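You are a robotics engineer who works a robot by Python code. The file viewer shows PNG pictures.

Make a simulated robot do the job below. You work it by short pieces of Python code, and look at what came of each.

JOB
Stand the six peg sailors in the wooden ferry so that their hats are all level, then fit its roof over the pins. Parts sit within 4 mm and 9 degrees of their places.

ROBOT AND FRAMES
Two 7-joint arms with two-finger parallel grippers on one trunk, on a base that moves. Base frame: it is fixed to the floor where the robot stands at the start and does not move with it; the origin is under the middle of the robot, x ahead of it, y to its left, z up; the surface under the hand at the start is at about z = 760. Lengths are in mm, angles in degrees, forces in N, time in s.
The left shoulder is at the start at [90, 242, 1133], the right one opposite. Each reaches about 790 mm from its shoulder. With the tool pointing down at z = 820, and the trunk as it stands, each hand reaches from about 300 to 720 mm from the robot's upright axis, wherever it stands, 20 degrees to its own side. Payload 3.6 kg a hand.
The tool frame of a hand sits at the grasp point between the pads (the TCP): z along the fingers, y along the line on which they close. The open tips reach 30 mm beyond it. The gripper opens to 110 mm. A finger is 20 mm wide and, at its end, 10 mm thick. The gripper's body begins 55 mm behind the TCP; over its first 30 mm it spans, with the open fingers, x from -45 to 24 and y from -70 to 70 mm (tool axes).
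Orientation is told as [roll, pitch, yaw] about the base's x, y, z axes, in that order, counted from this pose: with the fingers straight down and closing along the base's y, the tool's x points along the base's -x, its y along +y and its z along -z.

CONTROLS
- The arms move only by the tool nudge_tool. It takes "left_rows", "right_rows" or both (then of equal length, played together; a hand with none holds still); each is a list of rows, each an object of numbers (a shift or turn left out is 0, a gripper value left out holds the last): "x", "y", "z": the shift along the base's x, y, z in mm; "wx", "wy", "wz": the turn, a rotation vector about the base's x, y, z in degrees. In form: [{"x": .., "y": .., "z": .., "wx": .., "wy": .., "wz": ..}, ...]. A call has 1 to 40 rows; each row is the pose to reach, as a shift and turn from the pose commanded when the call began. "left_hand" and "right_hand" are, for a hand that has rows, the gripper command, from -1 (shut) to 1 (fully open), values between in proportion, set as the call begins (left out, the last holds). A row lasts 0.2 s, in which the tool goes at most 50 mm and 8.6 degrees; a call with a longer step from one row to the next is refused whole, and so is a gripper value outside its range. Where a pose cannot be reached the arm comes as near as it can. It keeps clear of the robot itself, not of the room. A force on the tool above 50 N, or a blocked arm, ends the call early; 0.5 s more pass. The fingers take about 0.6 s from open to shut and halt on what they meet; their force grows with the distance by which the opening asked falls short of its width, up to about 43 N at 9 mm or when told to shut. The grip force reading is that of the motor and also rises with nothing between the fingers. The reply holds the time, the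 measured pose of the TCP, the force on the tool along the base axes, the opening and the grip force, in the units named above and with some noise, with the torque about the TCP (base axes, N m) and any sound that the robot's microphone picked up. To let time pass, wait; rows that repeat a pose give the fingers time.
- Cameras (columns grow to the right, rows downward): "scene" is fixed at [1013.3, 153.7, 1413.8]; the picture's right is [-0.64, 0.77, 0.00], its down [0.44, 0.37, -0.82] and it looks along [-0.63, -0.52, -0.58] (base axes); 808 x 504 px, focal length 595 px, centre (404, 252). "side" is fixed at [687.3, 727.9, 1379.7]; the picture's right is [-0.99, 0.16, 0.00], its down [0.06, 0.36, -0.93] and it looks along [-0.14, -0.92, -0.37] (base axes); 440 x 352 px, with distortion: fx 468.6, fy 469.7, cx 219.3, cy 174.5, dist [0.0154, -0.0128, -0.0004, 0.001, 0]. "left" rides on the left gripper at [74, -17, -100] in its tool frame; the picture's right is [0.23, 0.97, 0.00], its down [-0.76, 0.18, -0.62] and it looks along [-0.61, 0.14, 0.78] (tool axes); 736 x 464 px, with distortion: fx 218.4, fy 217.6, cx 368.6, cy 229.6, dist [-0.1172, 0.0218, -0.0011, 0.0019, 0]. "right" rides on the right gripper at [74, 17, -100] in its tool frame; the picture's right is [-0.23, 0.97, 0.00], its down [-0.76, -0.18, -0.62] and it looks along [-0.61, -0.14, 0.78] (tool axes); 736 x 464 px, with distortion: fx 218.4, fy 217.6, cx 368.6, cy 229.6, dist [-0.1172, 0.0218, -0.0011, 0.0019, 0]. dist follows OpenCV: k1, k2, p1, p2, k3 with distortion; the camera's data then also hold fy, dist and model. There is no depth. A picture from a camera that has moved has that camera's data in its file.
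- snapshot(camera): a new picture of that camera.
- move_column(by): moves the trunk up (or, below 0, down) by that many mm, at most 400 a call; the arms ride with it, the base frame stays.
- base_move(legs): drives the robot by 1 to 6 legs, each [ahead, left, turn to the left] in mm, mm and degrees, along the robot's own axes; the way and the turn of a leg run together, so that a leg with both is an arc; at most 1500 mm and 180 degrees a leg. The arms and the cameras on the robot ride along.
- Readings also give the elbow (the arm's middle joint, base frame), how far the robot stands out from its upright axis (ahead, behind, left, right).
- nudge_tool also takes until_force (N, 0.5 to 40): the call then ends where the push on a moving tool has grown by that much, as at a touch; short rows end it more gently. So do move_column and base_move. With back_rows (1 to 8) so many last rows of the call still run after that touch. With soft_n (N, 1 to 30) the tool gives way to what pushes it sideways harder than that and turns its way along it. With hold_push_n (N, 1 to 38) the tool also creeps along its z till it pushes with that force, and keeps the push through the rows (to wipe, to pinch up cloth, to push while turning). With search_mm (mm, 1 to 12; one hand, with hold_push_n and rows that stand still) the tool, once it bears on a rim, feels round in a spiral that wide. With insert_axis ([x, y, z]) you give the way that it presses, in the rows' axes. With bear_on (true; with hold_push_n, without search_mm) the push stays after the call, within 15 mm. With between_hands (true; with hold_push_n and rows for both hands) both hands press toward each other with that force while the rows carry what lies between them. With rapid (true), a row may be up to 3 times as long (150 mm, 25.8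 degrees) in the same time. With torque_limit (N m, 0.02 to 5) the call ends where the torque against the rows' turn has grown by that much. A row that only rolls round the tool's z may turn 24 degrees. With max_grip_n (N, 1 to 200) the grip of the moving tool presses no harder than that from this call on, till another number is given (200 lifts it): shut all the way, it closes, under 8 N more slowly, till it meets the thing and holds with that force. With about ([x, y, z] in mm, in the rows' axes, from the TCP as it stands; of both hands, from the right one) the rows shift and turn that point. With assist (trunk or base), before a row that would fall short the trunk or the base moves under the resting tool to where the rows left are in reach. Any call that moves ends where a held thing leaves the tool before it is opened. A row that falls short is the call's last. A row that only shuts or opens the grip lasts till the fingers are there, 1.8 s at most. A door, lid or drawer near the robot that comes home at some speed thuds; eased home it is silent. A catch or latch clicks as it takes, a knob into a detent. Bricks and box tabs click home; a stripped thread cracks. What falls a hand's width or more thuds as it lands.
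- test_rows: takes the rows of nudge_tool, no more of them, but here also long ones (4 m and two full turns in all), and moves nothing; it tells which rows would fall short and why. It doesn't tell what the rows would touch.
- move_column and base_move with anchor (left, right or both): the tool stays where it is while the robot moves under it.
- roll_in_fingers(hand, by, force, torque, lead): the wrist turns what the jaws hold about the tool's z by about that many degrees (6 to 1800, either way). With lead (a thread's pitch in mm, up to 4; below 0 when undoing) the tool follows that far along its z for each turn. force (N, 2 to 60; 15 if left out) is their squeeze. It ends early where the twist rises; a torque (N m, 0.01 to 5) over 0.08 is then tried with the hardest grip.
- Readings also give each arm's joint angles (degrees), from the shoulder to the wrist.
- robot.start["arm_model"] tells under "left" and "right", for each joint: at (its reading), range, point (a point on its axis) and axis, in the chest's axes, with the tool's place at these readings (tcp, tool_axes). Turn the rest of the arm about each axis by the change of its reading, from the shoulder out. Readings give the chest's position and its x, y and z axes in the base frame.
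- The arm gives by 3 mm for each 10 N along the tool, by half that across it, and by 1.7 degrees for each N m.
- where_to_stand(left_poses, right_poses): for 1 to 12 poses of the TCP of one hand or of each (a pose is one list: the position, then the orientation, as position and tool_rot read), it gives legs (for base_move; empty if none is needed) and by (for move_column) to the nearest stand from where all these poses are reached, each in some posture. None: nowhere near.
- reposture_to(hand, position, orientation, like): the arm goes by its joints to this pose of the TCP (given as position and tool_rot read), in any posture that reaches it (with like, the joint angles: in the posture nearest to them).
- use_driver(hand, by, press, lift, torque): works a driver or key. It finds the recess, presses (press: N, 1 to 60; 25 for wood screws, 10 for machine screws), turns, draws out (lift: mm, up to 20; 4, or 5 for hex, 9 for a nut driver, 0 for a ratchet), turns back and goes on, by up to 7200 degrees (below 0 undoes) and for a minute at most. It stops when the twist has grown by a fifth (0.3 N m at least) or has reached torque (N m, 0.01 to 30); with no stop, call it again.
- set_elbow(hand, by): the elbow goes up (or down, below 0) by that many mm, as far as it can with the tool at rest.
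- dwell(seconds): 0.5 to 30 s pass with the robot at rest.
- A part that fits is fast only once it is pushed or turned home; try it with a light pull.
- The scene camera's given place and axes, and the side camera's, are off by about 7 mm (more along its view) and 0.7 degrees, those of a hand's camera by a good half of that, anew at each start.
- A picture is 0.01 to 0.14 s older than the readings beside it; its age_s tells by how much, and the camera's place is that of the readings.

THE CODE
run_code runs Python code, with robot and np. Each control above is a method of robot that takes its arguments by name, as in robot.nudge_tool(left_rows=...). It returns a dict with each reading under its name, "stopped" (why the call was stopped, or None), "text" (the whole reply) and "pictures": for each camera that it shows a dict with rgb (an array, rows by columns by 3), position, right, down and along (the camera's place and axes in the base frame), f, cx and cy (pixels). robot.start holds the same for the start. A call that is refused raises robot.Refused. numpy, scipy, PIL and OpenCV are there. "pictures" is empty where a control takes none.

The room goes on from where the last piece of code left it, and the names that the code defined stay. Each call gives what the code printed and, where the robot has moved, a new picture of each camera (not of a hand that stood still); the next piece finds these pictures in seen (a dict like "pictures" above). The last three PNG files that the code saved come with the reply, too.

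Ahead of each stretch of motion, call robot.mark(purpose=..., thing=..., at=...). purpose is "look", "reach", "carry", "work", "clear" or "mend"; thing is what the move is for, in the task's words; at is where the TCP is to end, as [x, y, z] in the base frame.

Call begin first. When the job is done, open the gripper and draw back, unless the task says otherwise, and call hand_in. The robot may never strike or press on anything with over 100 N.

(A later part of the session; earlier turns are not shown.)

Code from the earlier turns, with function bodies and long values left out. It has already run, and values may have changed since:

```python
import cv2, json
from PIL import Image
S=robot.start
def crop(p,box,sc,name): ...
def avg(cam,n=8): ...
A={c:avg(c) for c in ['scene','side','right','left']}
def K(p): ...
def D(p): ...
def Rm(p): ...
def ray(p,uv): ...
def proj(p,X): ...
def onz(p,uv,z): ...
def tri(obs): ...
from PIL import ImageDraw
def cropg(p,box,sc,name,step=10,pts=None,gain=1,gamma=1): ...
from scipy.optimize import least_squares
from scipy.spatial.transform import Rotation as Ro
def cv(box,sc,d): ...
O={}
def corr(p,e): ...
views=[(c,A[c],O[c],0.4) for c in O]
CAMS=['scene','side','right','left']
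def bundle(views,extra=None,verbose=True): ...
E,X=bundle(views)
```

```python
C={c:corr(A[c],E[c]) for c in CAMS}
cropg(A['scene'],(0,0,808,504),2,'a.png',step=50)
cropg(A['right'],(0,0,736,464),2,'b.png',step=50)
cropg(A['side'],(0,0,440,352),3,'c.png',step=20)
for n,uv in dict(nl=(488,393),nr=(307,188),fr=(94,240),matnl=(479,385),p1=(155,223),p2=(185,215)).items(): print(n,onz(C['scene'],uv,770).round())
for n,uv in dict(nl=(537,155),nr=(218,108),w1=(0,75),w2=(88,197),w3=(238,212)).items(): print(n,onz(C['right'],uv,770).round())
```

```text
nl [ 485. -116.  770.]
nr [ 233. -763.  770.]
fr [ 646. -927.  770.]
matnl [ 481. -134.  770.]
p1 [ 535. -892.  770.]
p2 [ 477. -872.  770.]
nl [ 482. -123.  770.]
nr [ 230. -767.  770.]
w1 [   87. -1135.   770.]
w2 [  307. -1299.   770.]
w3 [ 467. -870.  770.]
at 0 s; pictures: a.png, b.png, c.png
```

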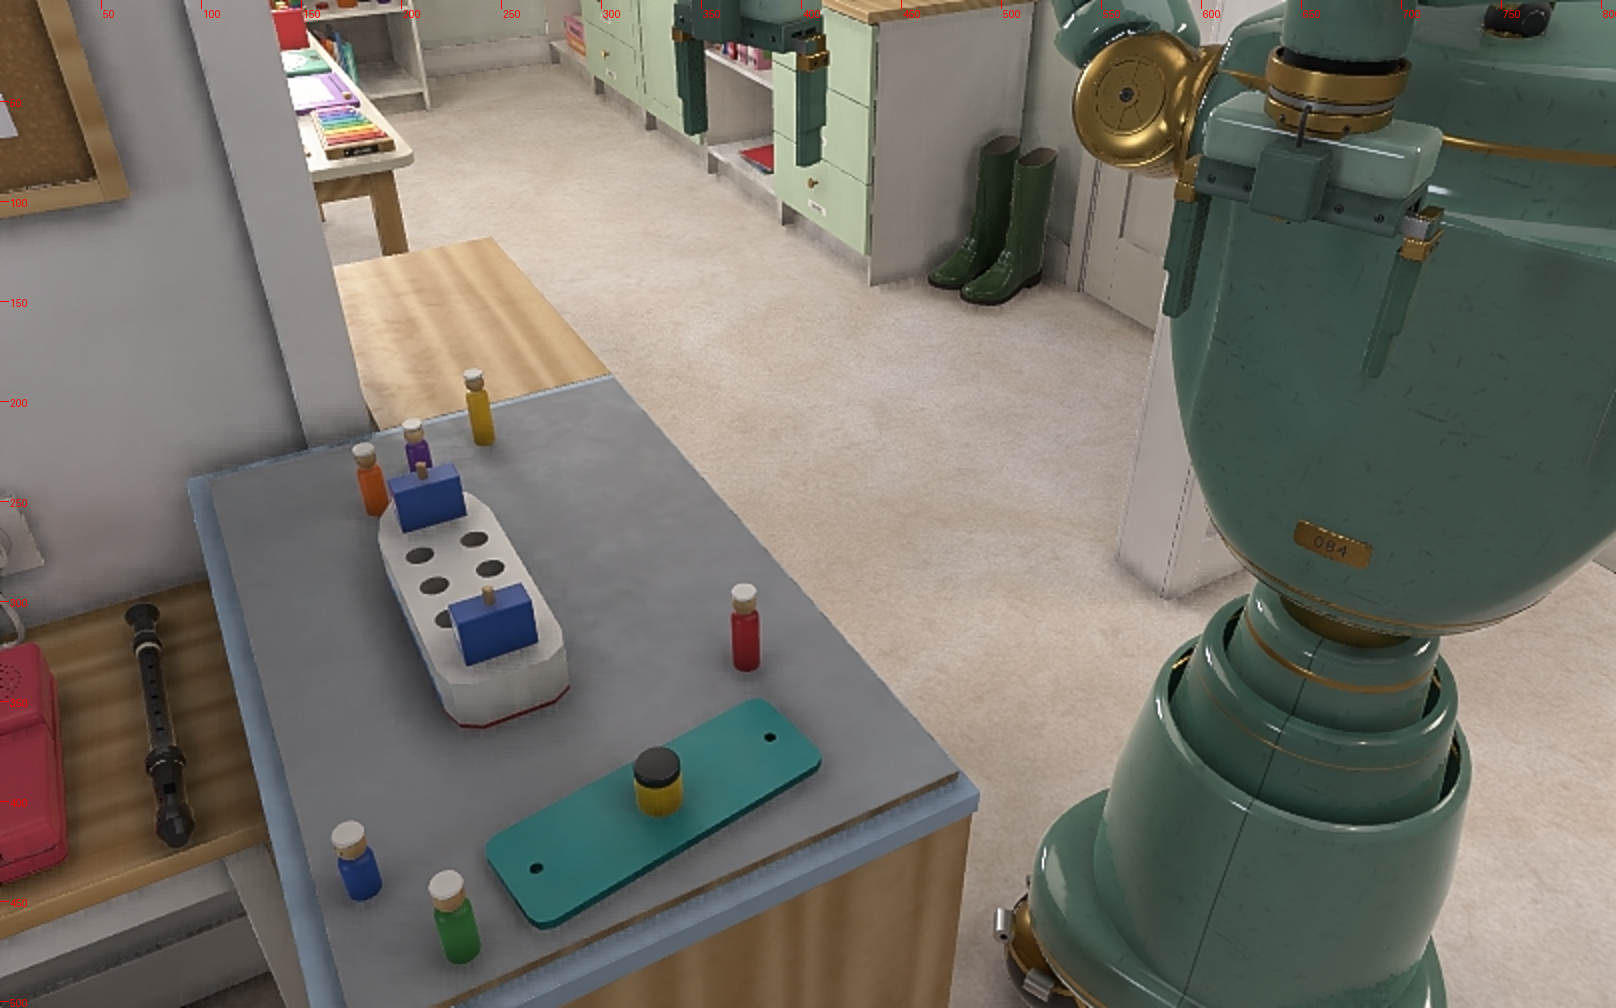

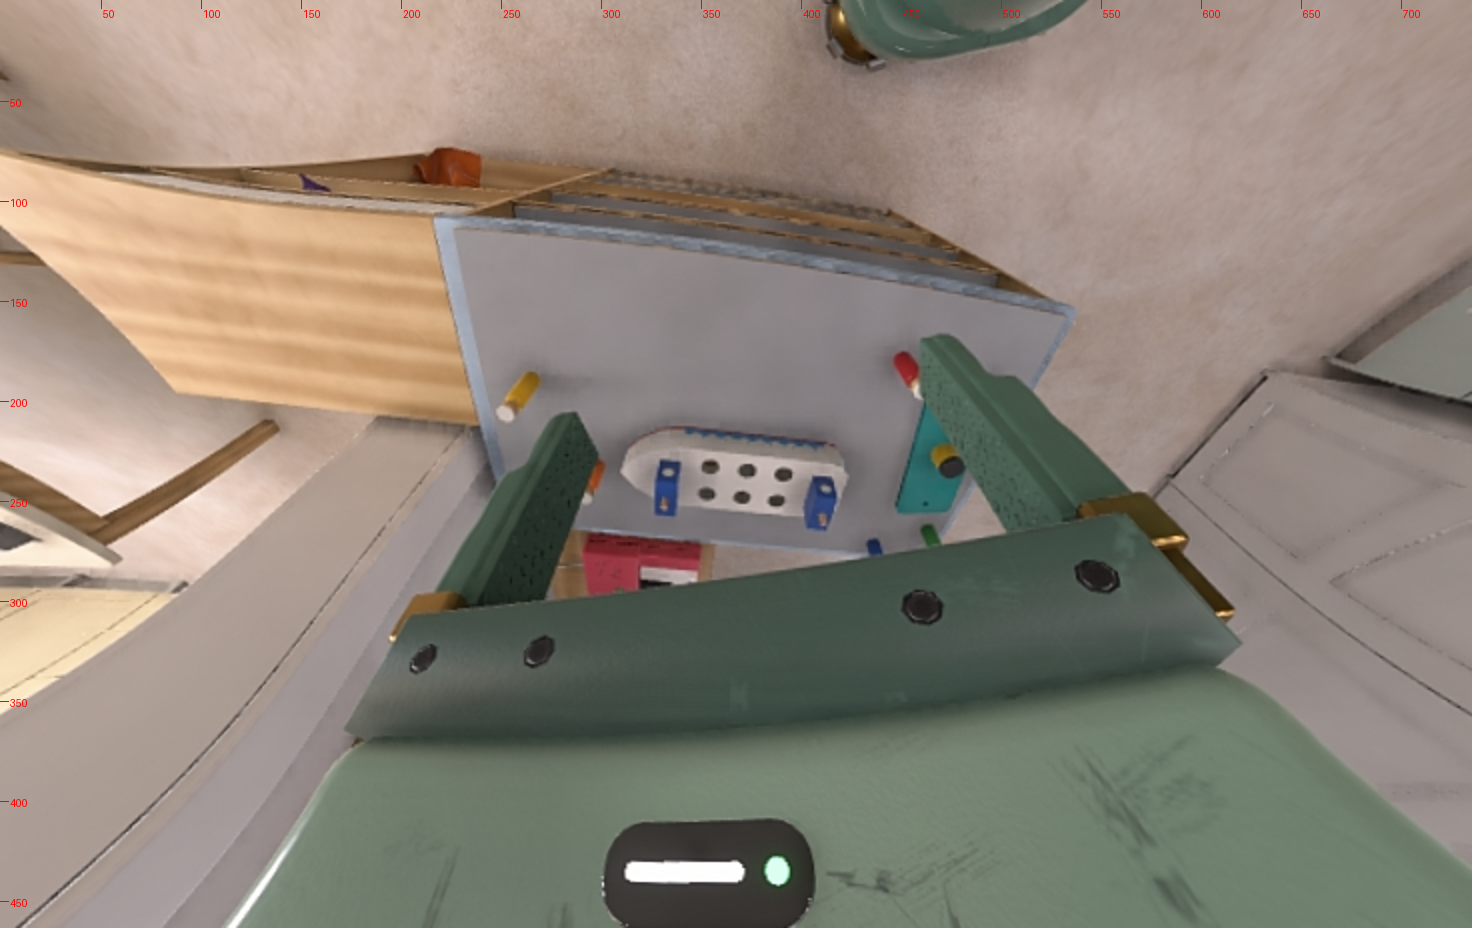

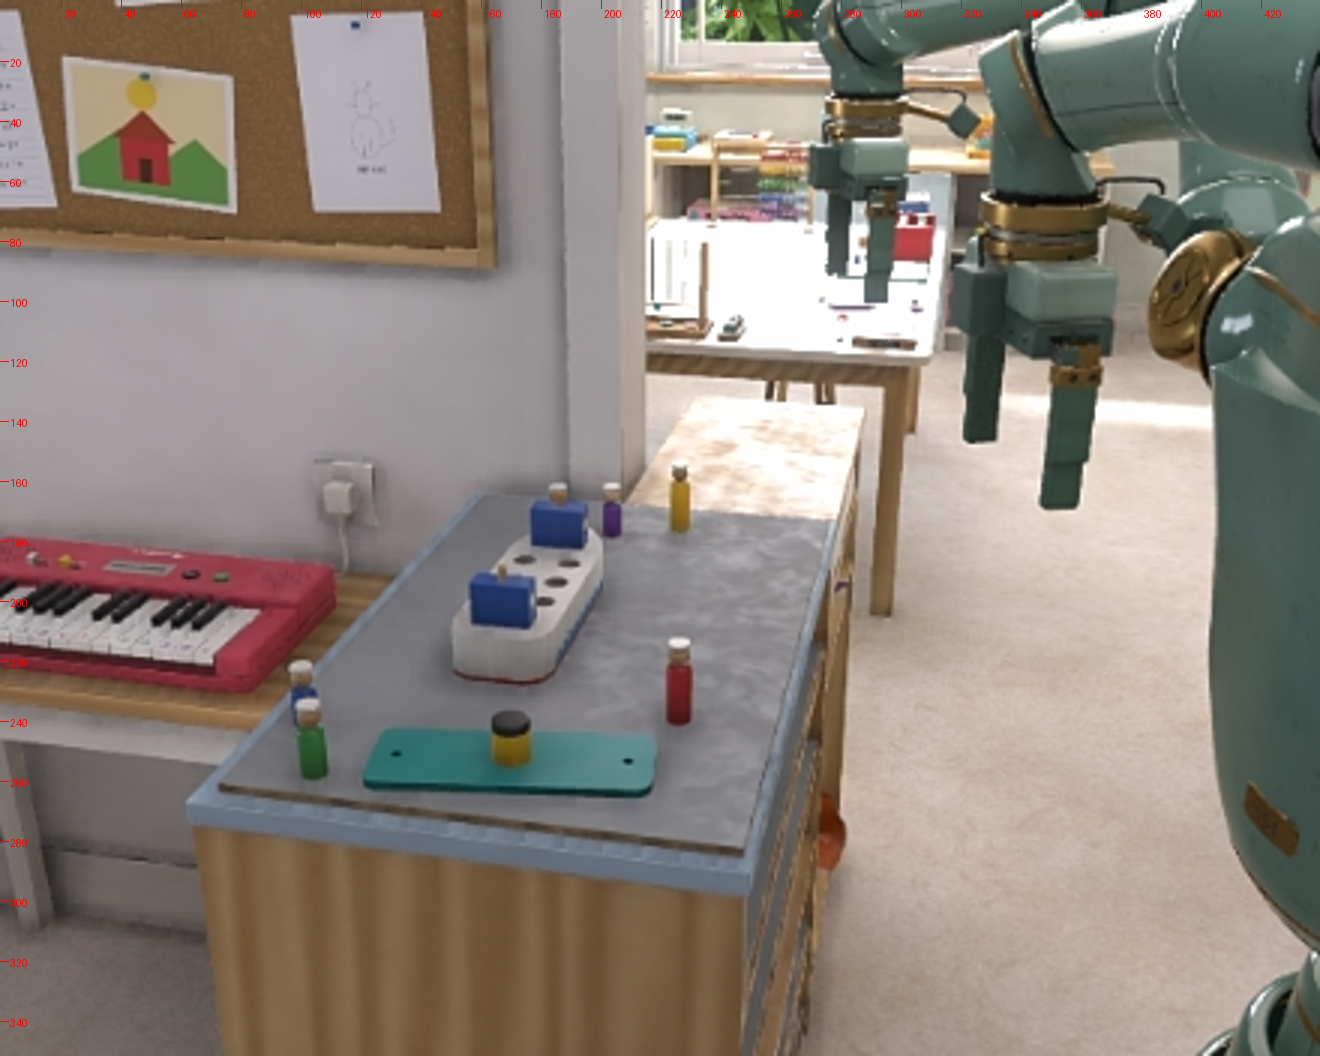

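```python
th=np.radians(-21.25); U=np.array([np.cos(th),np.sin(th),0]); V=np.array([-np.sin(th),np.cos(th),0])
for n in ['blue','green','red','orange','purple','yellow','funnel','N1','N3','F1','pinB','pinS']: print(n,round(X[n]@U),round(X[n]@V))
def pose(n,yaw,dz=-3): return [float(X[n][0]),float(X[n][1]),float(X[n][2]+dz),0,0,yaw]
L=[pose('blue',-21),pose('green',-21),pose('red',-21),pose('N1',-21,36),pose('F1',-21,36),pose('F1',-21,130),pose('funnel',-61,0),[604.5,-536,900,0,0,20]]
Rr=[pose('orange',-21),pose('purple',-21),pose('yellow',-21),pose('N3',-21,36),pose('F2',-21,130)]
for a,b in [(L,Rr),(L+Rr,None),(L,None)]:
    kw=dict(left_poses=a)
    if b: kw['right_poses']=b
    r=robot.where_to_stand(**kw); print({k:v for k,v in r.items() if k!='pictures'})
cropg(A['left'],(300,0,490,80),7,'a.png')
cropg(A['right'],(390,0,560,60),7,'b.png')
for z in [0,100,200]:
    print(z,[onz(C['left'],uv,z).round() for uv in [(328,20),(345,40),(380,50),(420,57),(443,50)]],[onz(C['right'],uv,z).round() for uv in [(415,25),(435,34),(460,29),(500,21)]])
```

```text
blue 894 -52
green 851 23
red 581 -124
orange 788 -477
purple 737 -516
yellow 665 -549
funnel 699 -23
N1 735 -325
N3 735 -235
F1 781 -326
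pinB 758 -375
pinS 757 -186
{'stopped': None, 'text': 'legs: [[150.0, -225.0, 0.0], [0.0, 0.0, -30.0]]\nby: -100.0', 'legs': [[150.0, -225.0, 0.0], [0.0, 0.0, -30.0]], 'by': -100.0}
Traceback (most recent call last):
  File "code6", line 10, in <module>
    r=robot.where_to_stand(**kw); print({k:v for k,v in r.items() if k!='pictures'})
Refused: left_poses must be a list of 1 to 12 entries
at 0 s; pictures: scene, side
```

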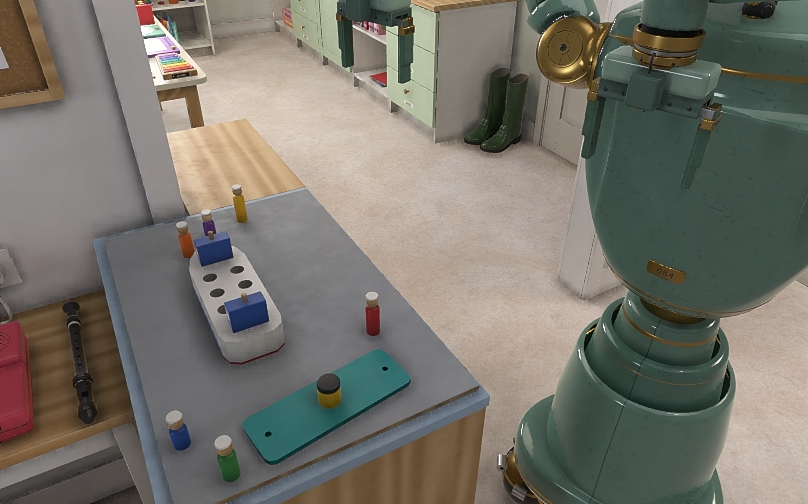

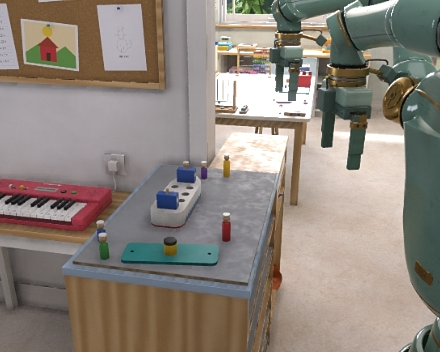

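```python
r=robot.where_to_stand(left_poses=L+Rr[:3]); print(r['text'])
cropg(A['left'],(300,0,490,80),7,'a.png')
cropg(A['right'],(390,0,560,60),7,'b.png')
cropg(A['scene'],(470,380,740,504),5,'c.png')
for z in [0,100,200]:
    print(z,[onz(C['left'],uv,z).round() for uv in [(328,20),(345,40),(380,50),(420,57),(443,50)]],[onz(C['right'],uv,z).round() for uv in [(415,25),(435,34),(460,29),(500,21)]])
AM=S['arm_model']
def fk(h,q,allp=False):
    m=AM[h]; R=np.eye(3); t=np.zeros(3); pts=[]
    for i in range(7):
        a=np.array(m['axis'][i]);p=np.array(m['point'][i])
        pts.append(R@p+t)
        Ri=Ro.from_rotvec(a/np.linalg.norm(a)*np.radians(q[i]-m['at'][i])).as_matrix()
        t=t+R@(p-Ri@p); R=R@Ri
    out=(R@np.array(m['tcp'])+t, R@np.array(m['tool_axes']).T)
    return out+(pts,) if allp else out
CH=np.array(S['chest axes']); CP=np.array(S['chest position'])
for h in ['left','right']:
    p,R=fk(h,AM[h]['at']); print(CH.T@p+CP,(CH.T@R).round(3))
```

```text
legs: [[0.0, -450.0, 0.0], [0.0, 0.0, -30.0]]
by: -200.0
0 [array([ 134., -260.,    0.]), array([ 192., -174.,    0.]), array([195., -12.,   0.]), array([177., 174.,   0.]), array([122., 267.,   0.])] [array([ 129., -226.,    0.]), array([ 181., -143.,    0.]), array([183., -31.,   0.]), array([186., 147.,   0.])]
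100 [array([ 145., -243.,  100.]), array([ 198., -164.,  100.]), array([201., -15., 100.]), array([185., 156., 100.]), array([135., 241., 100.])] [array([ 139., -245.,  100.]), array([ 186., -168.,  100.]), array([188., -66., 100.]), array([191.,  98., 100.])]
200 [array([ 157., -225.,  200.]), array([ 205., -154.,  200.]), array([208., -18., 200.]), array([193., 137., 200.]), array([147., 215., 200.])] [array([ 148., -264.,  200.]), array([ 191., -194.,  200.]), array([ 193., -100.,  200.]), array([195.,  49., 200.])]
[ 346.96222  -31.80802 1121.8931 ] [[-1.    -0.001  0.   ]
 [-0.001  1.     0.   ]
 [-0.     0.    -1.   ]]
[ 316.53278 -474.40978 1136.88474] [[-1.     0.001  0.001]
 [ 0.001  1.    -0.001]
 [-0.001 -0.001 -1.   ]]
at 0 s; pictures: scene, side, a.png, b.png, c.png
```

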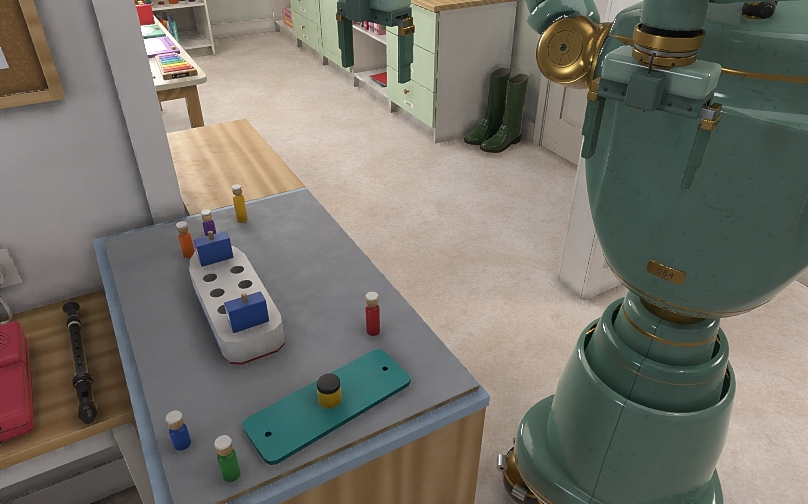

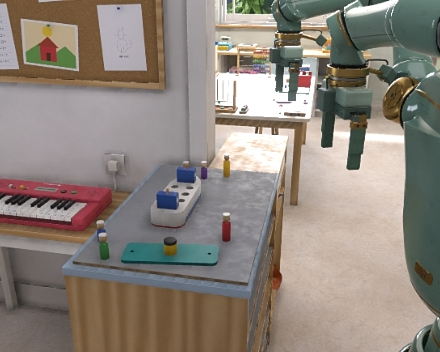

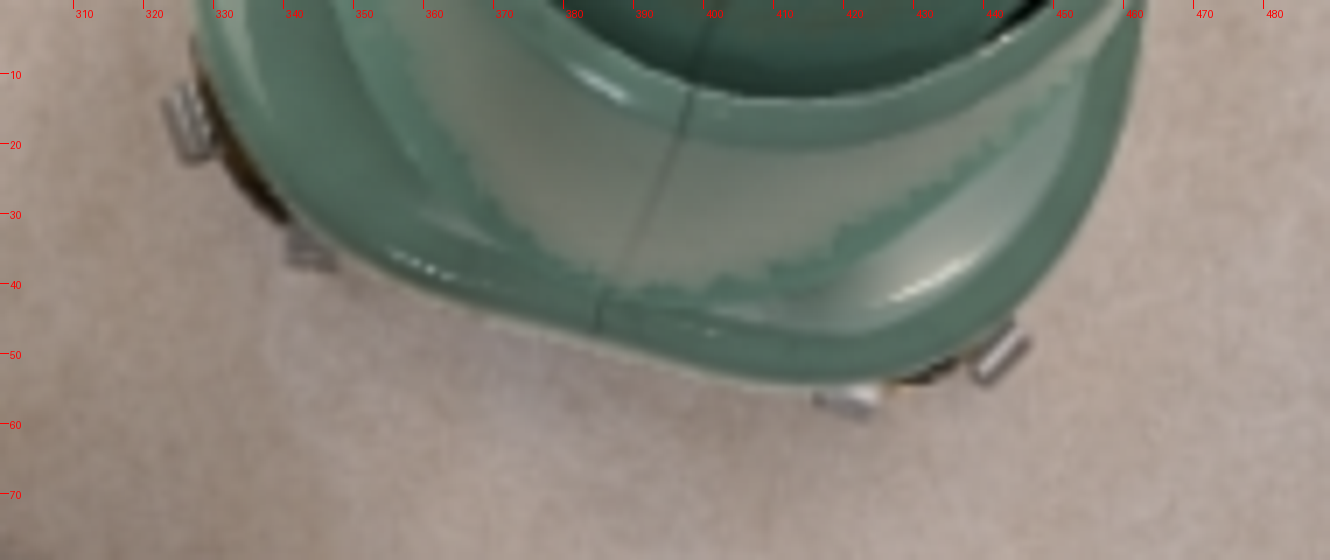

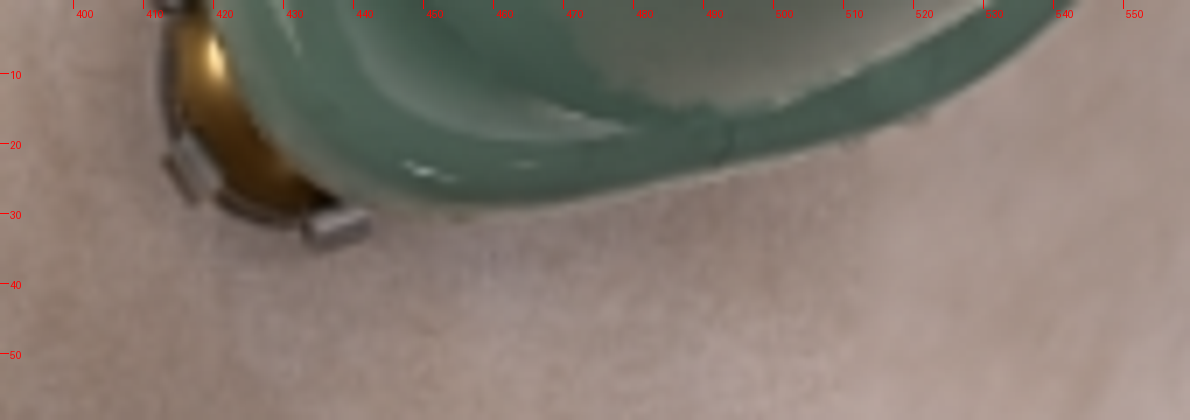

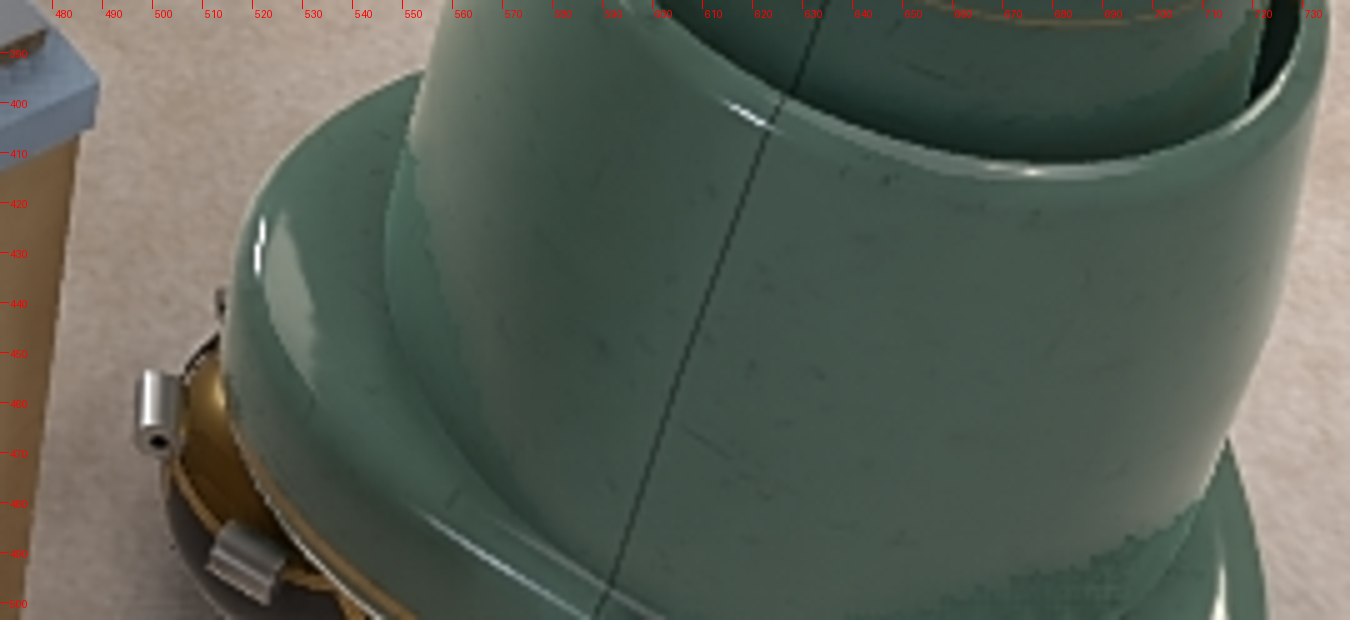

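```python
R0=np.diag([-1.,1,-1])
def Rt(rpy): return Ro.from_euler('xyz',rpy,degrees=True).as_matrix()@R0
def ik(h,p,R,q0,cp,ch):
    lo,hi=np.array(AM[h]['range']).T
    pc=ch@(np.array(p)-cp);Rc=ch@R
    def f(q):
        a,b=fk(h,q); return np.r_[a-pc,Ro.from_matrix(b@Rc.T).as_rotvec()*300,(q-q0)*0.01]
    s=least_squares(f,np.clip(q0,lo+3.1,hi-3.1),bounds=(lo+3,hi-3),max_nfev=40)
    return s.x,np.linalg.norm(s.fun[:6])
def stand(u,v,hd,dz):
    Rz=Ro.from_euler('z',hd,degrees=True).as_matrix(); return u*U+v*V+Rz@CP+[0,0,dz],CH@Rz.T
import time
for st in [(230,-220,-25,0),(230,-220,-25,-100)]:
    cp,ch=stand(*st); print(st)
    for h,PP in [('left',L),('right',Rr)]:
        for p in PP:
            q,e=ik(h,p[:3],Rt(p[3:]),np.array(AM[h]['at']),cp,ch)
            el=ch.T@fk(h,q,True)[2][3]+cp
            print(h,np.round(p),q.round(),round(e,1),'elbow uvz',round(el@U),round(el@V),round(el[2]))
```

```text
(230, -220, -25, 0)
left [ 814. -372.  826.    0.    0.  -21.] [  95.   19. -105.   47.  123.  -88.   57.] 0.0 elbow uvz 642 69 1093
left [ 802. -287.  836.    0.    0.  -21.] [ 101.   36. -110.   69.  121.  -83.   60.] 0.0 elbow uvz 614 159 1119
left [ 497. -326.  846.    0.    0.  -21.] [ 105.   33. -116.  132.  100.  -83.  129.] 0.0 elbow uvz 622 143 1140
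left [ 567. -570.  858.    0.    0.  -21.] [ 102.   -6. -109.   68.  124.  -87.  101.] 0.0 elbow uvz 639 -65 1129
left [ 610. -586.  858.    0.    0.  -21.] [ 100.  -10. -107.   51.  126.  -90.   91.] 0.0 elbow uvz 632 -86 1115
left [ 610. -586.  952.    0.    0.  -21.] [ 110.   -8. -104.   55.  137.  -99.   95.] 0.0 elbow uvz 633 -79 1171
left [ 644. -275.  817.    0.    0.  -61.] [ 102.   48. -115.  111.  103.  -80.   52.] 0.0 elbow uvz 578 213 1122
left [ 604. -536.  900.    0.    0.   20.] [ 115.   -1. -119.   73.  135.  -80.  134.] 0.0 elbow uvz 640 -36 1191
right [ 562. -730.  844.    0.    0.  -21.] [-63. 144.  50.  91. 122. -67.  61.] 34.4 elbow uvz 554 -650 1186
right [ 500. -748.  835.    0.    0.  -21.] [-60. 144.  40.  95. 122. -60.  59.] 0.0 elbow uvz 549 -652 1198
right [ 421. -753.  854.    0.    0.  -21.] [-41. 144.  18. 113. 120. -44.  56.] 0.0 elbow uvz 514 -658 1266
right [ 600. -485.  858.    0.    0.  -21.] [-63. 144.  63. 116. 110. -65.  91.] 159.3 elbow uvz 555 -647 1192
right [ 626. -544.  952.    0.    0.  -21.] [-63. 144.  74. 106. 122. -81.  87.] 122.4 elbow uvz 554 -645 1198
(230, -220, -25, -100)
left [ 814. -372.  826.    0.    0.  -21.] [ 106.   22. -105.   54.  132.  -99.   65.] 0.0 elbow uvz 641 85 1050
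left [ 802. -287.  836.    0.    0.  -21.] [ 109.   39. -104.   74.  129.  -99.   68.] 0.0 elbow uvz 606 172 1060
left [ 497. -326.  846.    0.    0.  -21.] [ 122.   35. -110.  136.  122.  -86.  126.] 0.0 elbow uvz 604 153 1119
left [ 567. -570.  858.    0.    0.  -21.] [ 114.   -5. -106.   70.  137.  -95.  104.] 0.0 elbow uvz 635 -58 1094
left [ 610. -586.  858.    0.    0.  -21.] [ 111.   -9. -105.   54.  138.  -99.   95.] 0.0 elbow uvz 632 -79 1077
left [ 610. -586.  952.    0.    0.  -21.] [ 121.  -10. -104.   49.  152. -110.   96.] 0.0 elbow uvz 616 -88 1129
left [ 644. -275.  817.    0.    0.  -61.] [ 110.   52. -106.  116.  120.  -95.   56.] 0.0 elbow uvz 564 228 1059
left [ 604. -536.  900.    0.    0.   20.] [ 126.   -0. -116.   73.  148.  -89.  134.] 0.0 elbow uvz 623 -32 1150
right [ 562. -730.  844.    0.    0.  -21.] [-63. 144.  66.  86. 131. -91.  68.] 4.6 elbow uvz 555 -646 1094
right [ 500. -748.  835.    0.    0.  -21.] [-44. 144.  37.  99. 136. -69.  57.] 0.0 elbow uvz 522 -652 1163
right [ 421. -753.  854.    0.    0.  -21.] [-24. 144.  16. 116. 138. -56.  49.] 0.0 elbow uvz 465 -656 1225
right [ 600. -485.  858.    0.    0.  -21.] [-63. 144.  76. 114. 121. -80.  95.] 137.9 elbow uvz 554 -645 1099
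right [ 626. -544.  952.    0.    0.  -21.] [-63. 144.  87. 103. 133. -98.  93.] 119.6 elbow uvz 553 -644 1104
at 0 s; pictures: none, as the robot has not moved
```

```python
print('other jamb',[(round(p@U),round(p@V)) for p in [onz(C['scene'],(583,298),0),onz(C['scene'],(558,281),0)]])
LL=[pose('blue',-21),pose('green',-21),pose('red',-21),pose('orange',-30),pose('purple',-30),pose('yellow',-30),pose('yellow',-30,100),pose('F1',-21,36),pose('N3',-21,130),pose('funnel',-80,0),[604.5,-536,900,0,0,1]]
for st in [(235,-330,-30,0),(235,-380,-30,0),(215,-320,-40,0),(240,-420,-22,0)]:
    cp,ch=stand(*st); print(st)
    for p in LL:
        h='left'
        q,e=ik(h,p[:3],Rt(p[3:]),np.array([105,20,-105,80,125,-88,90.]),cp,ch)
        el=ch.T@fk(h,q,True)[2][3]+cp
        print(np.round(p),q.round(),round(e,1),'elbow uvz',round(el@U),round(el@V),round(el[2]))
```

```text
other jamb [(-562, -672), (-550, -798)]
(235, -330, -30, 0)
[ 814. -372.  826.    0.    0.  -21.] [  96.   43. -104.   60.  120.  -86.   52.] 0.0 elbow uvz 634 45 1101
[ 802. -287.  836.    0.    0.  -21.] [  98.   57. -105.   73.  118.  -85.   49.] 0.0 elbow uvz 589 108 1113
[ 497. -326.  846.    0.    0.  -21.] [  92.   68. -105.  141.   98.  -94.  112.] 12.7 elbow uvz 539 150 1102
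[ 562. -730.  844.    0.    0.  -30.] [  97.  -10. -106.   46.  124.  -91.   83.] 0.0 elbow uvz 645 -234 1100
[ 500. -748.  835.    0.    0.  -30.] [  96.  -15. -106.   51.  122.  -89.   92.] 0.0 elbow uvz 634 -256 1096
[ 421. -753.  854.    0.    0.  -30.] [  96.  -17. -101.   62.  118.  -95.  108.] 0.0 elbow uvz 627 -268 1099
[ 421. -753.  957.    0.    0.  -30.] [ 112.  -17. -102.   65.  136.  -98.  109.] 0.0 elbow uvz 626 -265 1182
[ 610. -586.  858.    0.    0.  -21.] [ 104.   20. -109.   85.  119.  -85.   98.] 0.0 elbow uvz 673 -72 1136
[ 600. -485.  952.    0.    0.  -21.] [ 118.   39. -109.  109.  127.  -93.  103.] 0.0 elbow uvz 635 31 1198
[ 644. -275.  817.    0.    0.  -80.] [  97.   75. -110.  115.  102.  -82.   16.] 0.0 elbow uvz 511 169 1115
[ 604. -536.  900.    0.    0.    1.] [ 113.   29. -114.   99.  122.  -84.  122.] 0.0 elbow uvz 660 -23 1180
(235, -380, -30, 0)
[ 814. -372.  826.    0.    0.  -21.] [  95.   46. -103.   57.  121.  -86.   45.] 0.0 elbow uvz 624 12 1099
[ 802. -287.  836.    0.    0.  -21.] [  97.   60. -104.   67.  120.  -86.   41.] 0.0 elbow uvz 579 69 1111
[ 497. -326.  846.    0.    0.  -21.] [  90.   81. -103.  141.   97.  -91.   99.] 11.5 elbow uvz 482 133 1111
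[ 562. -730.  844.    0.    0.  -30.] [  98.    1. -104.   62.  120.  -90.   88.] 0.0 elbow uvz 665 -225 1105
[ 500. -748.  835.    0.    0.  -30.] [  99.   -4. -108.   67.  120.  -86.   96.] 0.0 elbow uvz 659 -251 1110
[ 421. -753.  854.    0.    0.  -30.] [ 100.   -8. -106.   77.  119.  -89.  111.] 0.0 elbow uvz 652 -270 1119
[ 421. -753.  957.    0.    0.  -30.] [111.  -6. -99.  80. 132. -99. 114.] 0.0 elbow uvz 652 -262 1182
[ 610. -586.  858.    0.    0.  -21.] [ 104.   28. -110.   91.  117.  -85.   96.] 0.0 elbow uvz 664 -76 1137
[ 600. -485.  952.    0.    0.  -21.] [ 118.   48. -109.  113.  127.  -95.   99.] 0.0 elbow uvz 612 23 1190
[ 644. -275.  817.    0.    0.  -80.] [  98.   81. -110.  112.  103.  -81.    6.] 0.0 elbow uvz 482 133 1118
[ 604. -536.  900.    0.    0.    1.] [ 113.   37. -114.  103.  121.  -86.  119.] 0.0 elbow uvz 644 -29 1176
(215, -320, -40, 0)
[ 814. -372.  826.    0.    0.  -21.] [  96.   57. -106.   67.  120.  -84.   52.] 0.0 elbow uvz 639 51 1108
[ 802. -287.  836.    0.    0.  -21.] [  99.   71. -107.   77.  118.  -84.   49.] 0.0 elbow uvz 591 109 1119
[ 497. -326.  846.    0.    0.  -21.] [  85.   82. -100.  141.   97.  -91.  108.] 26.7 elbow uvz 542 145 1107
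[ 562. -730.  844.    0.    0.  -30.] [  99.    5. -107.   59.  123.  -88.   89.] 0.0 elbow uvz 674 -222 1110
[ 500. -748.  835.    0.    0.  -30.] [  99.   -0. -108.   62.  121.  -86.   97.] 0.0 elbow uvz 663 -250 1108
[ 421. -753.  854.    0.    0.  -30.] [ 101.   -5. -107.   71.  121.  -87.  110.] 0.0 elbow uvz 653 -271 1123
[ 421. -753.  957.    0.    0.  -30.] [ 114.   -4. -104.   73.  135.  -95.  113.] 0.0 elbow uvz 651 -264 1191
[ 610. -586.  858.    0.    0.  -21.] [ 105.   34. -111.   92.  117.  -84.  101.] 0.0 elbow uvz 687 -68 1140
[ 600. -485.  952.    0.    0.  -21.] [ 120.   53. -111.  114.  126.  -96.  106.] 0.0 elbow uvz 643 36 1189
[ 644. -275.  817.    0.    0.  -80.] [  98.   89. -112.  118.  100.  -81.   15.] 0.0 elbow uvz 509 164 1120
[ 604. -536.  900.    0.    0.    1.] [ 114.   42. -115.  104.  120.  -85.  125.] 0.0 elbow uvz 671 -18 1177
(240, -420, -22, 0)
[ 814. -372.  826.    0.    0.  -21.] [  93.   31. -100.   38.  124.  -90.   34.] 0.0 elbow uvz 613 -46 1086
[ 802. -287.  836.    0.    0.  -21.] [  94.   46. -101.   51.  122.  -89.   32.] 0.0 elbow uvz 571 21 1099
[ 497. -326.  846.    0.    0.  -21.] [ 101.   76. -113.  138.   98.  -89.   91.] 0.0 elbow uvz 440 114 1120
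[ 562. -730.  844.    0.    0.  -30.] [  97.   -5. -104.   59.  120.  -91.   82.] 0.0 elbow uvz 640 -237 1101
[ 500. -748.  835.    0.    0.  -30.] [  96.   -8. -104.   66.  117.  -90.   93.] 0.0 elbow uvz 636 -255 1097
[ 421. -753.  854.    0.    0.  -30.] [ 100.  -11. -106.   78.  119.  -89.  107.] 0.0 elbow uvz 633 -272 1120
[ 421. -753.  957.    0.    0.  -30.] [ 114.  -10. -101.   80.  134.  -95.  108.] 0.0 elbow uvz 628 -266 1195
[ 610. -586.  858.    0.    0.  -21.] [ 103.   22. -108.   86.  118.  -87.   89.] 0.0 elbow uvz 634 -91 1132
[ 600. -485.  952.    0.    0.  -21.] [ 116.   42. -108.  107.  127.  -96.   92.] 0.0 elbow uvz 580 5 1189
[ 644. -275.  817.    0.    0.  -80.] [  96.   71. -107.  103.  106.  -82.   -1.] 0.0 elbow uvz 462 105 1112
[ 604. -536.  900.    0.    0.    1.] [ 112.   32. -112.   98.  122.  -86.  112.] 0.0 elbow uvz 613 -44 1172
at 0 s; pictures: none, as the robot has not moved
```

```python
for st in [(220,-390,-27,0),(205,-410,-30,0),(220,-380,-25,0),(200,-440,-32,0)]:
    cp,ch=stand(*st); print(st,(st[0]*U+st[1]*V).round())
    for p in LL[:7]+LL[9:]:
        h='left'
        q,e=ik(h,p[:3],Rt(p[3:]),np.array([105,20,-105,80,125,-88,90.]),cp,ch)
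        print(np.round(p),q.round(),round(e,1))
```

```text
(220, -390, -27, 0) [  64. -443.    0.]
[ 814. -372.  826.    0.    0.  -21.] [  93.   36. -101.   42.  124.  -89.   37.] 0.0
[ 802. -287.  836.    0.    0.  -21.] [  95.   51. -102.   55.  122.  -88.   36.] 0.0
[ 497. -326.  846.    0.    0.  -21.] [ 101.   76. -113.  138.   98.  -89.   97.] 0.0
[ 562. -730.  844.    0.    0.  -30.] [  97.   -4. -106.   53.  123.  -90.   81.] 0.0
[ 500. -748.  835.    0.    0.  -30.] [  97.   -8. -107.   60.  121.  -88.   90.] 0.0
[ 421. -753.  854.    0.    0.  -30.] [  99.  -10. -104.   72.  119.  -91.  106.] 0.0
[ 421. -753.  957.    0.    0.  -30.] [ 112.   -9. -100.   75.  133.  -98.  109.] 0.0
[ 644. -275.  817.    0.    0.  -80.] [  97.   74. -108.  106.  106.  -81.    3.] 0.0
[ 604. -536.  900.    0.    0.    1.] [ 112.   33. -113.   97.  122.  -86.  114.] 0.0
(205, -410, -30, 0) [  42. -456.    0.]
[ 814. -372.  826.    0.    0.  -21.] [  92.   38. -100.   35.  125.  -90.   31.] 0.0
[ 802. -287.  836.    0.    0.  -21.] [  94.   53. -101.   49.  124.  -88.   30.] 0.0
[ 497. -326.  846.    0.    0.  -21.] [ 100.   85. -112.  137.   99.  -89.   90.] 0.0
[ 562. -730.  844.    0.    0.  -30.] [  98.    4. -106.   59.  122.  -89.   81.] 0.0
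[ 500. -748.  835.    0.    0.  -30.] [  98.    0. -107.   66.  119.  -87.   91.] 0.0
[ 421. -753.  854.    0.    0.  -30.] [ 101.   -2. -107.   78.  119.  -88.  106.] 0.0
[ 421. -753.  957.    0.    0.  -30.] [ 114.   -1. -103.   81.  133.  -95.  108.] 0.0
[ 644. -275.  817.    0.    0.  -80.] [  97.   79. -108.  102.  107.  -81.   -2.] 0.0
[ 604. -536.  900.    0.    0.    1.] [ 112.   40. -113.   98.  122.  -87.  111.] 0.0
(220, -380, -25, 0) [  67. -434.    0.]
[ 814. -372.  826.    0.    0.  -21.] [  93.   31. -101.   37.  124.  -90.   37.] 0.0
[ 802. -287.  836.    0.    0.  -21.] [  95.   46. -102.   53.  122.  -88.   37.] 0.0
[ 497. -326.  846.    0.    0.  -21.] [ 101.   71. -113.  137.   99.  -89.   99.] 0.0
[ 562. -730.  844.    0.    0.  -30.] [  96.  -11. -105.   45.  124.  -91.   77.] 0.0
[ 500. -748.  835.    0.    0.  -30.] [  94.  -13. -103.   52.  119.  -92.   88.] 0.0
[ 421. -753.  854.    0.    0.  -30.] [  97.  -15. -103.   66.  119.  -93.  104.] 0.0
[ 421. -753.  957.    0.    0.  -30.] [ 113.  -14. -102.   69.  135.  -97.  105.] 0.0
[ 644. -275.  817.    0.    0.  -80.] [  96.   70. -107.  105.  106.  -82.    5.] 0.0
[ 604. -536.  900.    0.    0.    1.] [ 111.   28. -112.   93.  123.  -86.  113.] 0.0
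(200, -440, -32, 0) [  27. -483.    0.]
[ 814. -372.  826.    0.    0.  -21.] [ 91.  40. -99.  28. 127. -90.  25.] 0.0
[ 802. -287.  836.    0.    0.  -21.] [  92.   55. -100.   41.  126.  -89.   23.] 0.0
[ 497. -326.  846.    0.    0.  -21.] [  99.   93. -110.  135.   99.  -88.   81.] 0.0
[ 562. -730.  844.    0.    0.  -30.] [  99.   13. -106.   68.  120.  -88.   82.] 0.0
[ 500. -748.  835.    0.    0.  -30.] [ 100.    9. -108.   75.  118.  -85.   92.] 0.0
[ 421. -753.  854.    0.    0.  -30.] [ 102.    6. -108.   87.  117.  -86.  108.] 0.0
[ 421. -753.  957.    0.    0.  -30.] [ 114.    7. -103.   90.  132.  -94.  110.] 0.0
[ 644. -275.  817.    0.    0.  -80.] [  98.   84. -109.   99.  108.  -80.   -9.] 0.0
[ 604. -536.  900.    0.    0.    1.] [ 112.   48. -113.  100.  121.  -89.  109.] 0.0
at 0 s; pictures: none, as the robot has not moved
```

```python
t=np.radians(-28); M=np.array([[np.sin(t)/t,-(1-np.cos(t))/t],[(1-np.cos(t))/t,np.sin(t)/t]])
al=np.linalg.solve(M,[71,-430]); print(al)
endp=Ro.from_euler('z',-28,degrees=True).apply(S['left_position'])+[71,-430,0]
robot.mark(purpose='reach',thing='peg sailors and ferry',at=[float(v) for v in endp])
r=robot.base_move(legs=[[float(al[0]),float(al[1]),-28]])
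print(r['text'])
```

```text
[ 174.65014584 -404.05945109]
time_s: 3.0
left_position: [365.3, -618.3, 1122.6]
left_tool_rot: [0.1, -0.1, -27.6]
left_ft_force: [0.6, -0.1, 0.2]
left_moment: [0.01, 0.04, -0.01]
left_finger_gap: 110.1
left_grip_force: 0.1
left_joint angles: [142.6, 8.1, -96.3, 104.2, 159.8, -97.7, 120.4]
left_elbow: [480.7, -352.1, 1338.9]
right_position: [132.3, -996.6, 1137.1]
right_tool_rot: [0.0, 0.0, -27.7]
right_ft_force: [-0.3, 0.1, 0.5]
right_moment: [0.01, -0.01, 0.02]
right_finger_gap: 110.1
right_grip_force: 0.1
right_joint angles: [33.2, 139.7, -22.1, 113.7, 163.9, -95.8, 28.8]
right_elbow: [-110.6, -845.4, 1359.0]
trunk travel left (down, up): [-250.0, 513.0]
robot x, y, heading: [72.4, -425.7, -27.7]
stands out: [412.0, 323.0, 312.0, 544.0]
chest position: [134.3, -463.0, 1137.0]
chest axes: [[0.8686, -0.4547, -0.1969], [0.4639, 0.8859, 0.0006], [0.1742, -0.0918, 0.9804]]
at 3 s; pictures: scene, right, left, side
```

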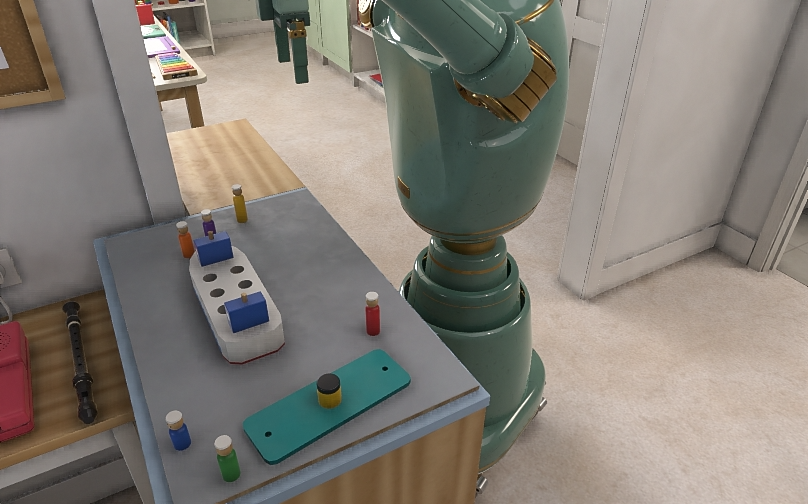

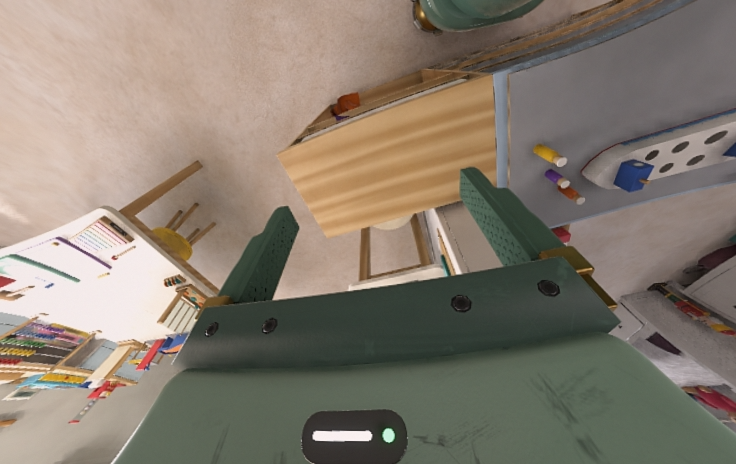

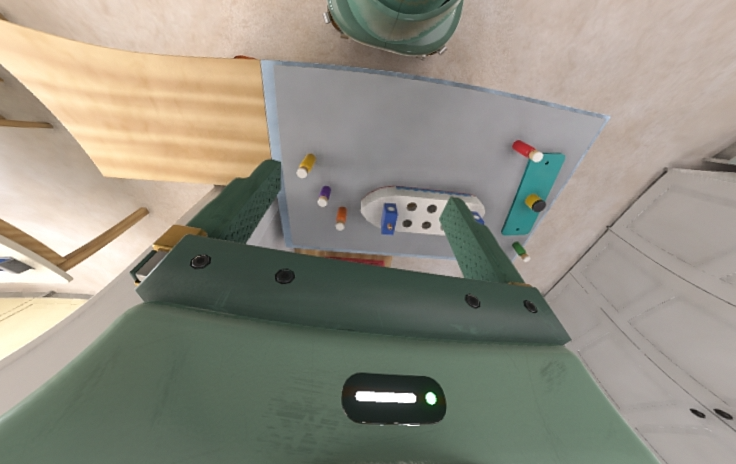

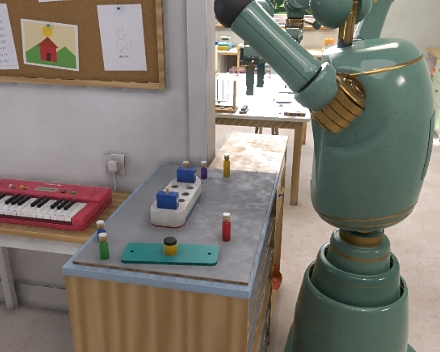

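```python
B={c:avg(c) for c in ['left','right']}
def allp(p,c): return proj(corr(p,E[c]),list(X.values()))
cropg(B['left'],(285,145,455,245),9,'a.png',pts=allp(B['left'],'left'))
cropg(B['left'],(480,130,580,270),8,'b.png',pts=allp(B['left'],'left'))
cropg(B['right'],(525,105,736,215),7,'c.png',pts=allp(B['right'],'right'))
ps=[robot.snapshot(camera='left') for i in range(5)]
print([p['pictures']['left']['position'] for p in ps],[p['pictures']['left']['along'] for p in ps],ps[0].keys())
```

```text
[array([ 292.7, -599.3, 1221.8]), array([ 292.7, -599.3, 1221.8]), array([ 292.7, -599.3, 1221.8]), array([ 292.7, -599.3, 1221.8]), array([ 292.7, -599.3, 1221.8])] [array([ 0.6024, -0.1553, -0.7829]), array([ 0.6024, -0.1553, -0.7829]), array([ 0.6024, -0.1553, -0.7829]), array([ 0.6024, -0.1553, -0.7829]), array([ 0.6024, -0.1553, -0.7829])] dict_keys(['stopped', 'text', 'taken', 'pictures'])
at 3 s; pictures: a.png, b.png, c.png
```

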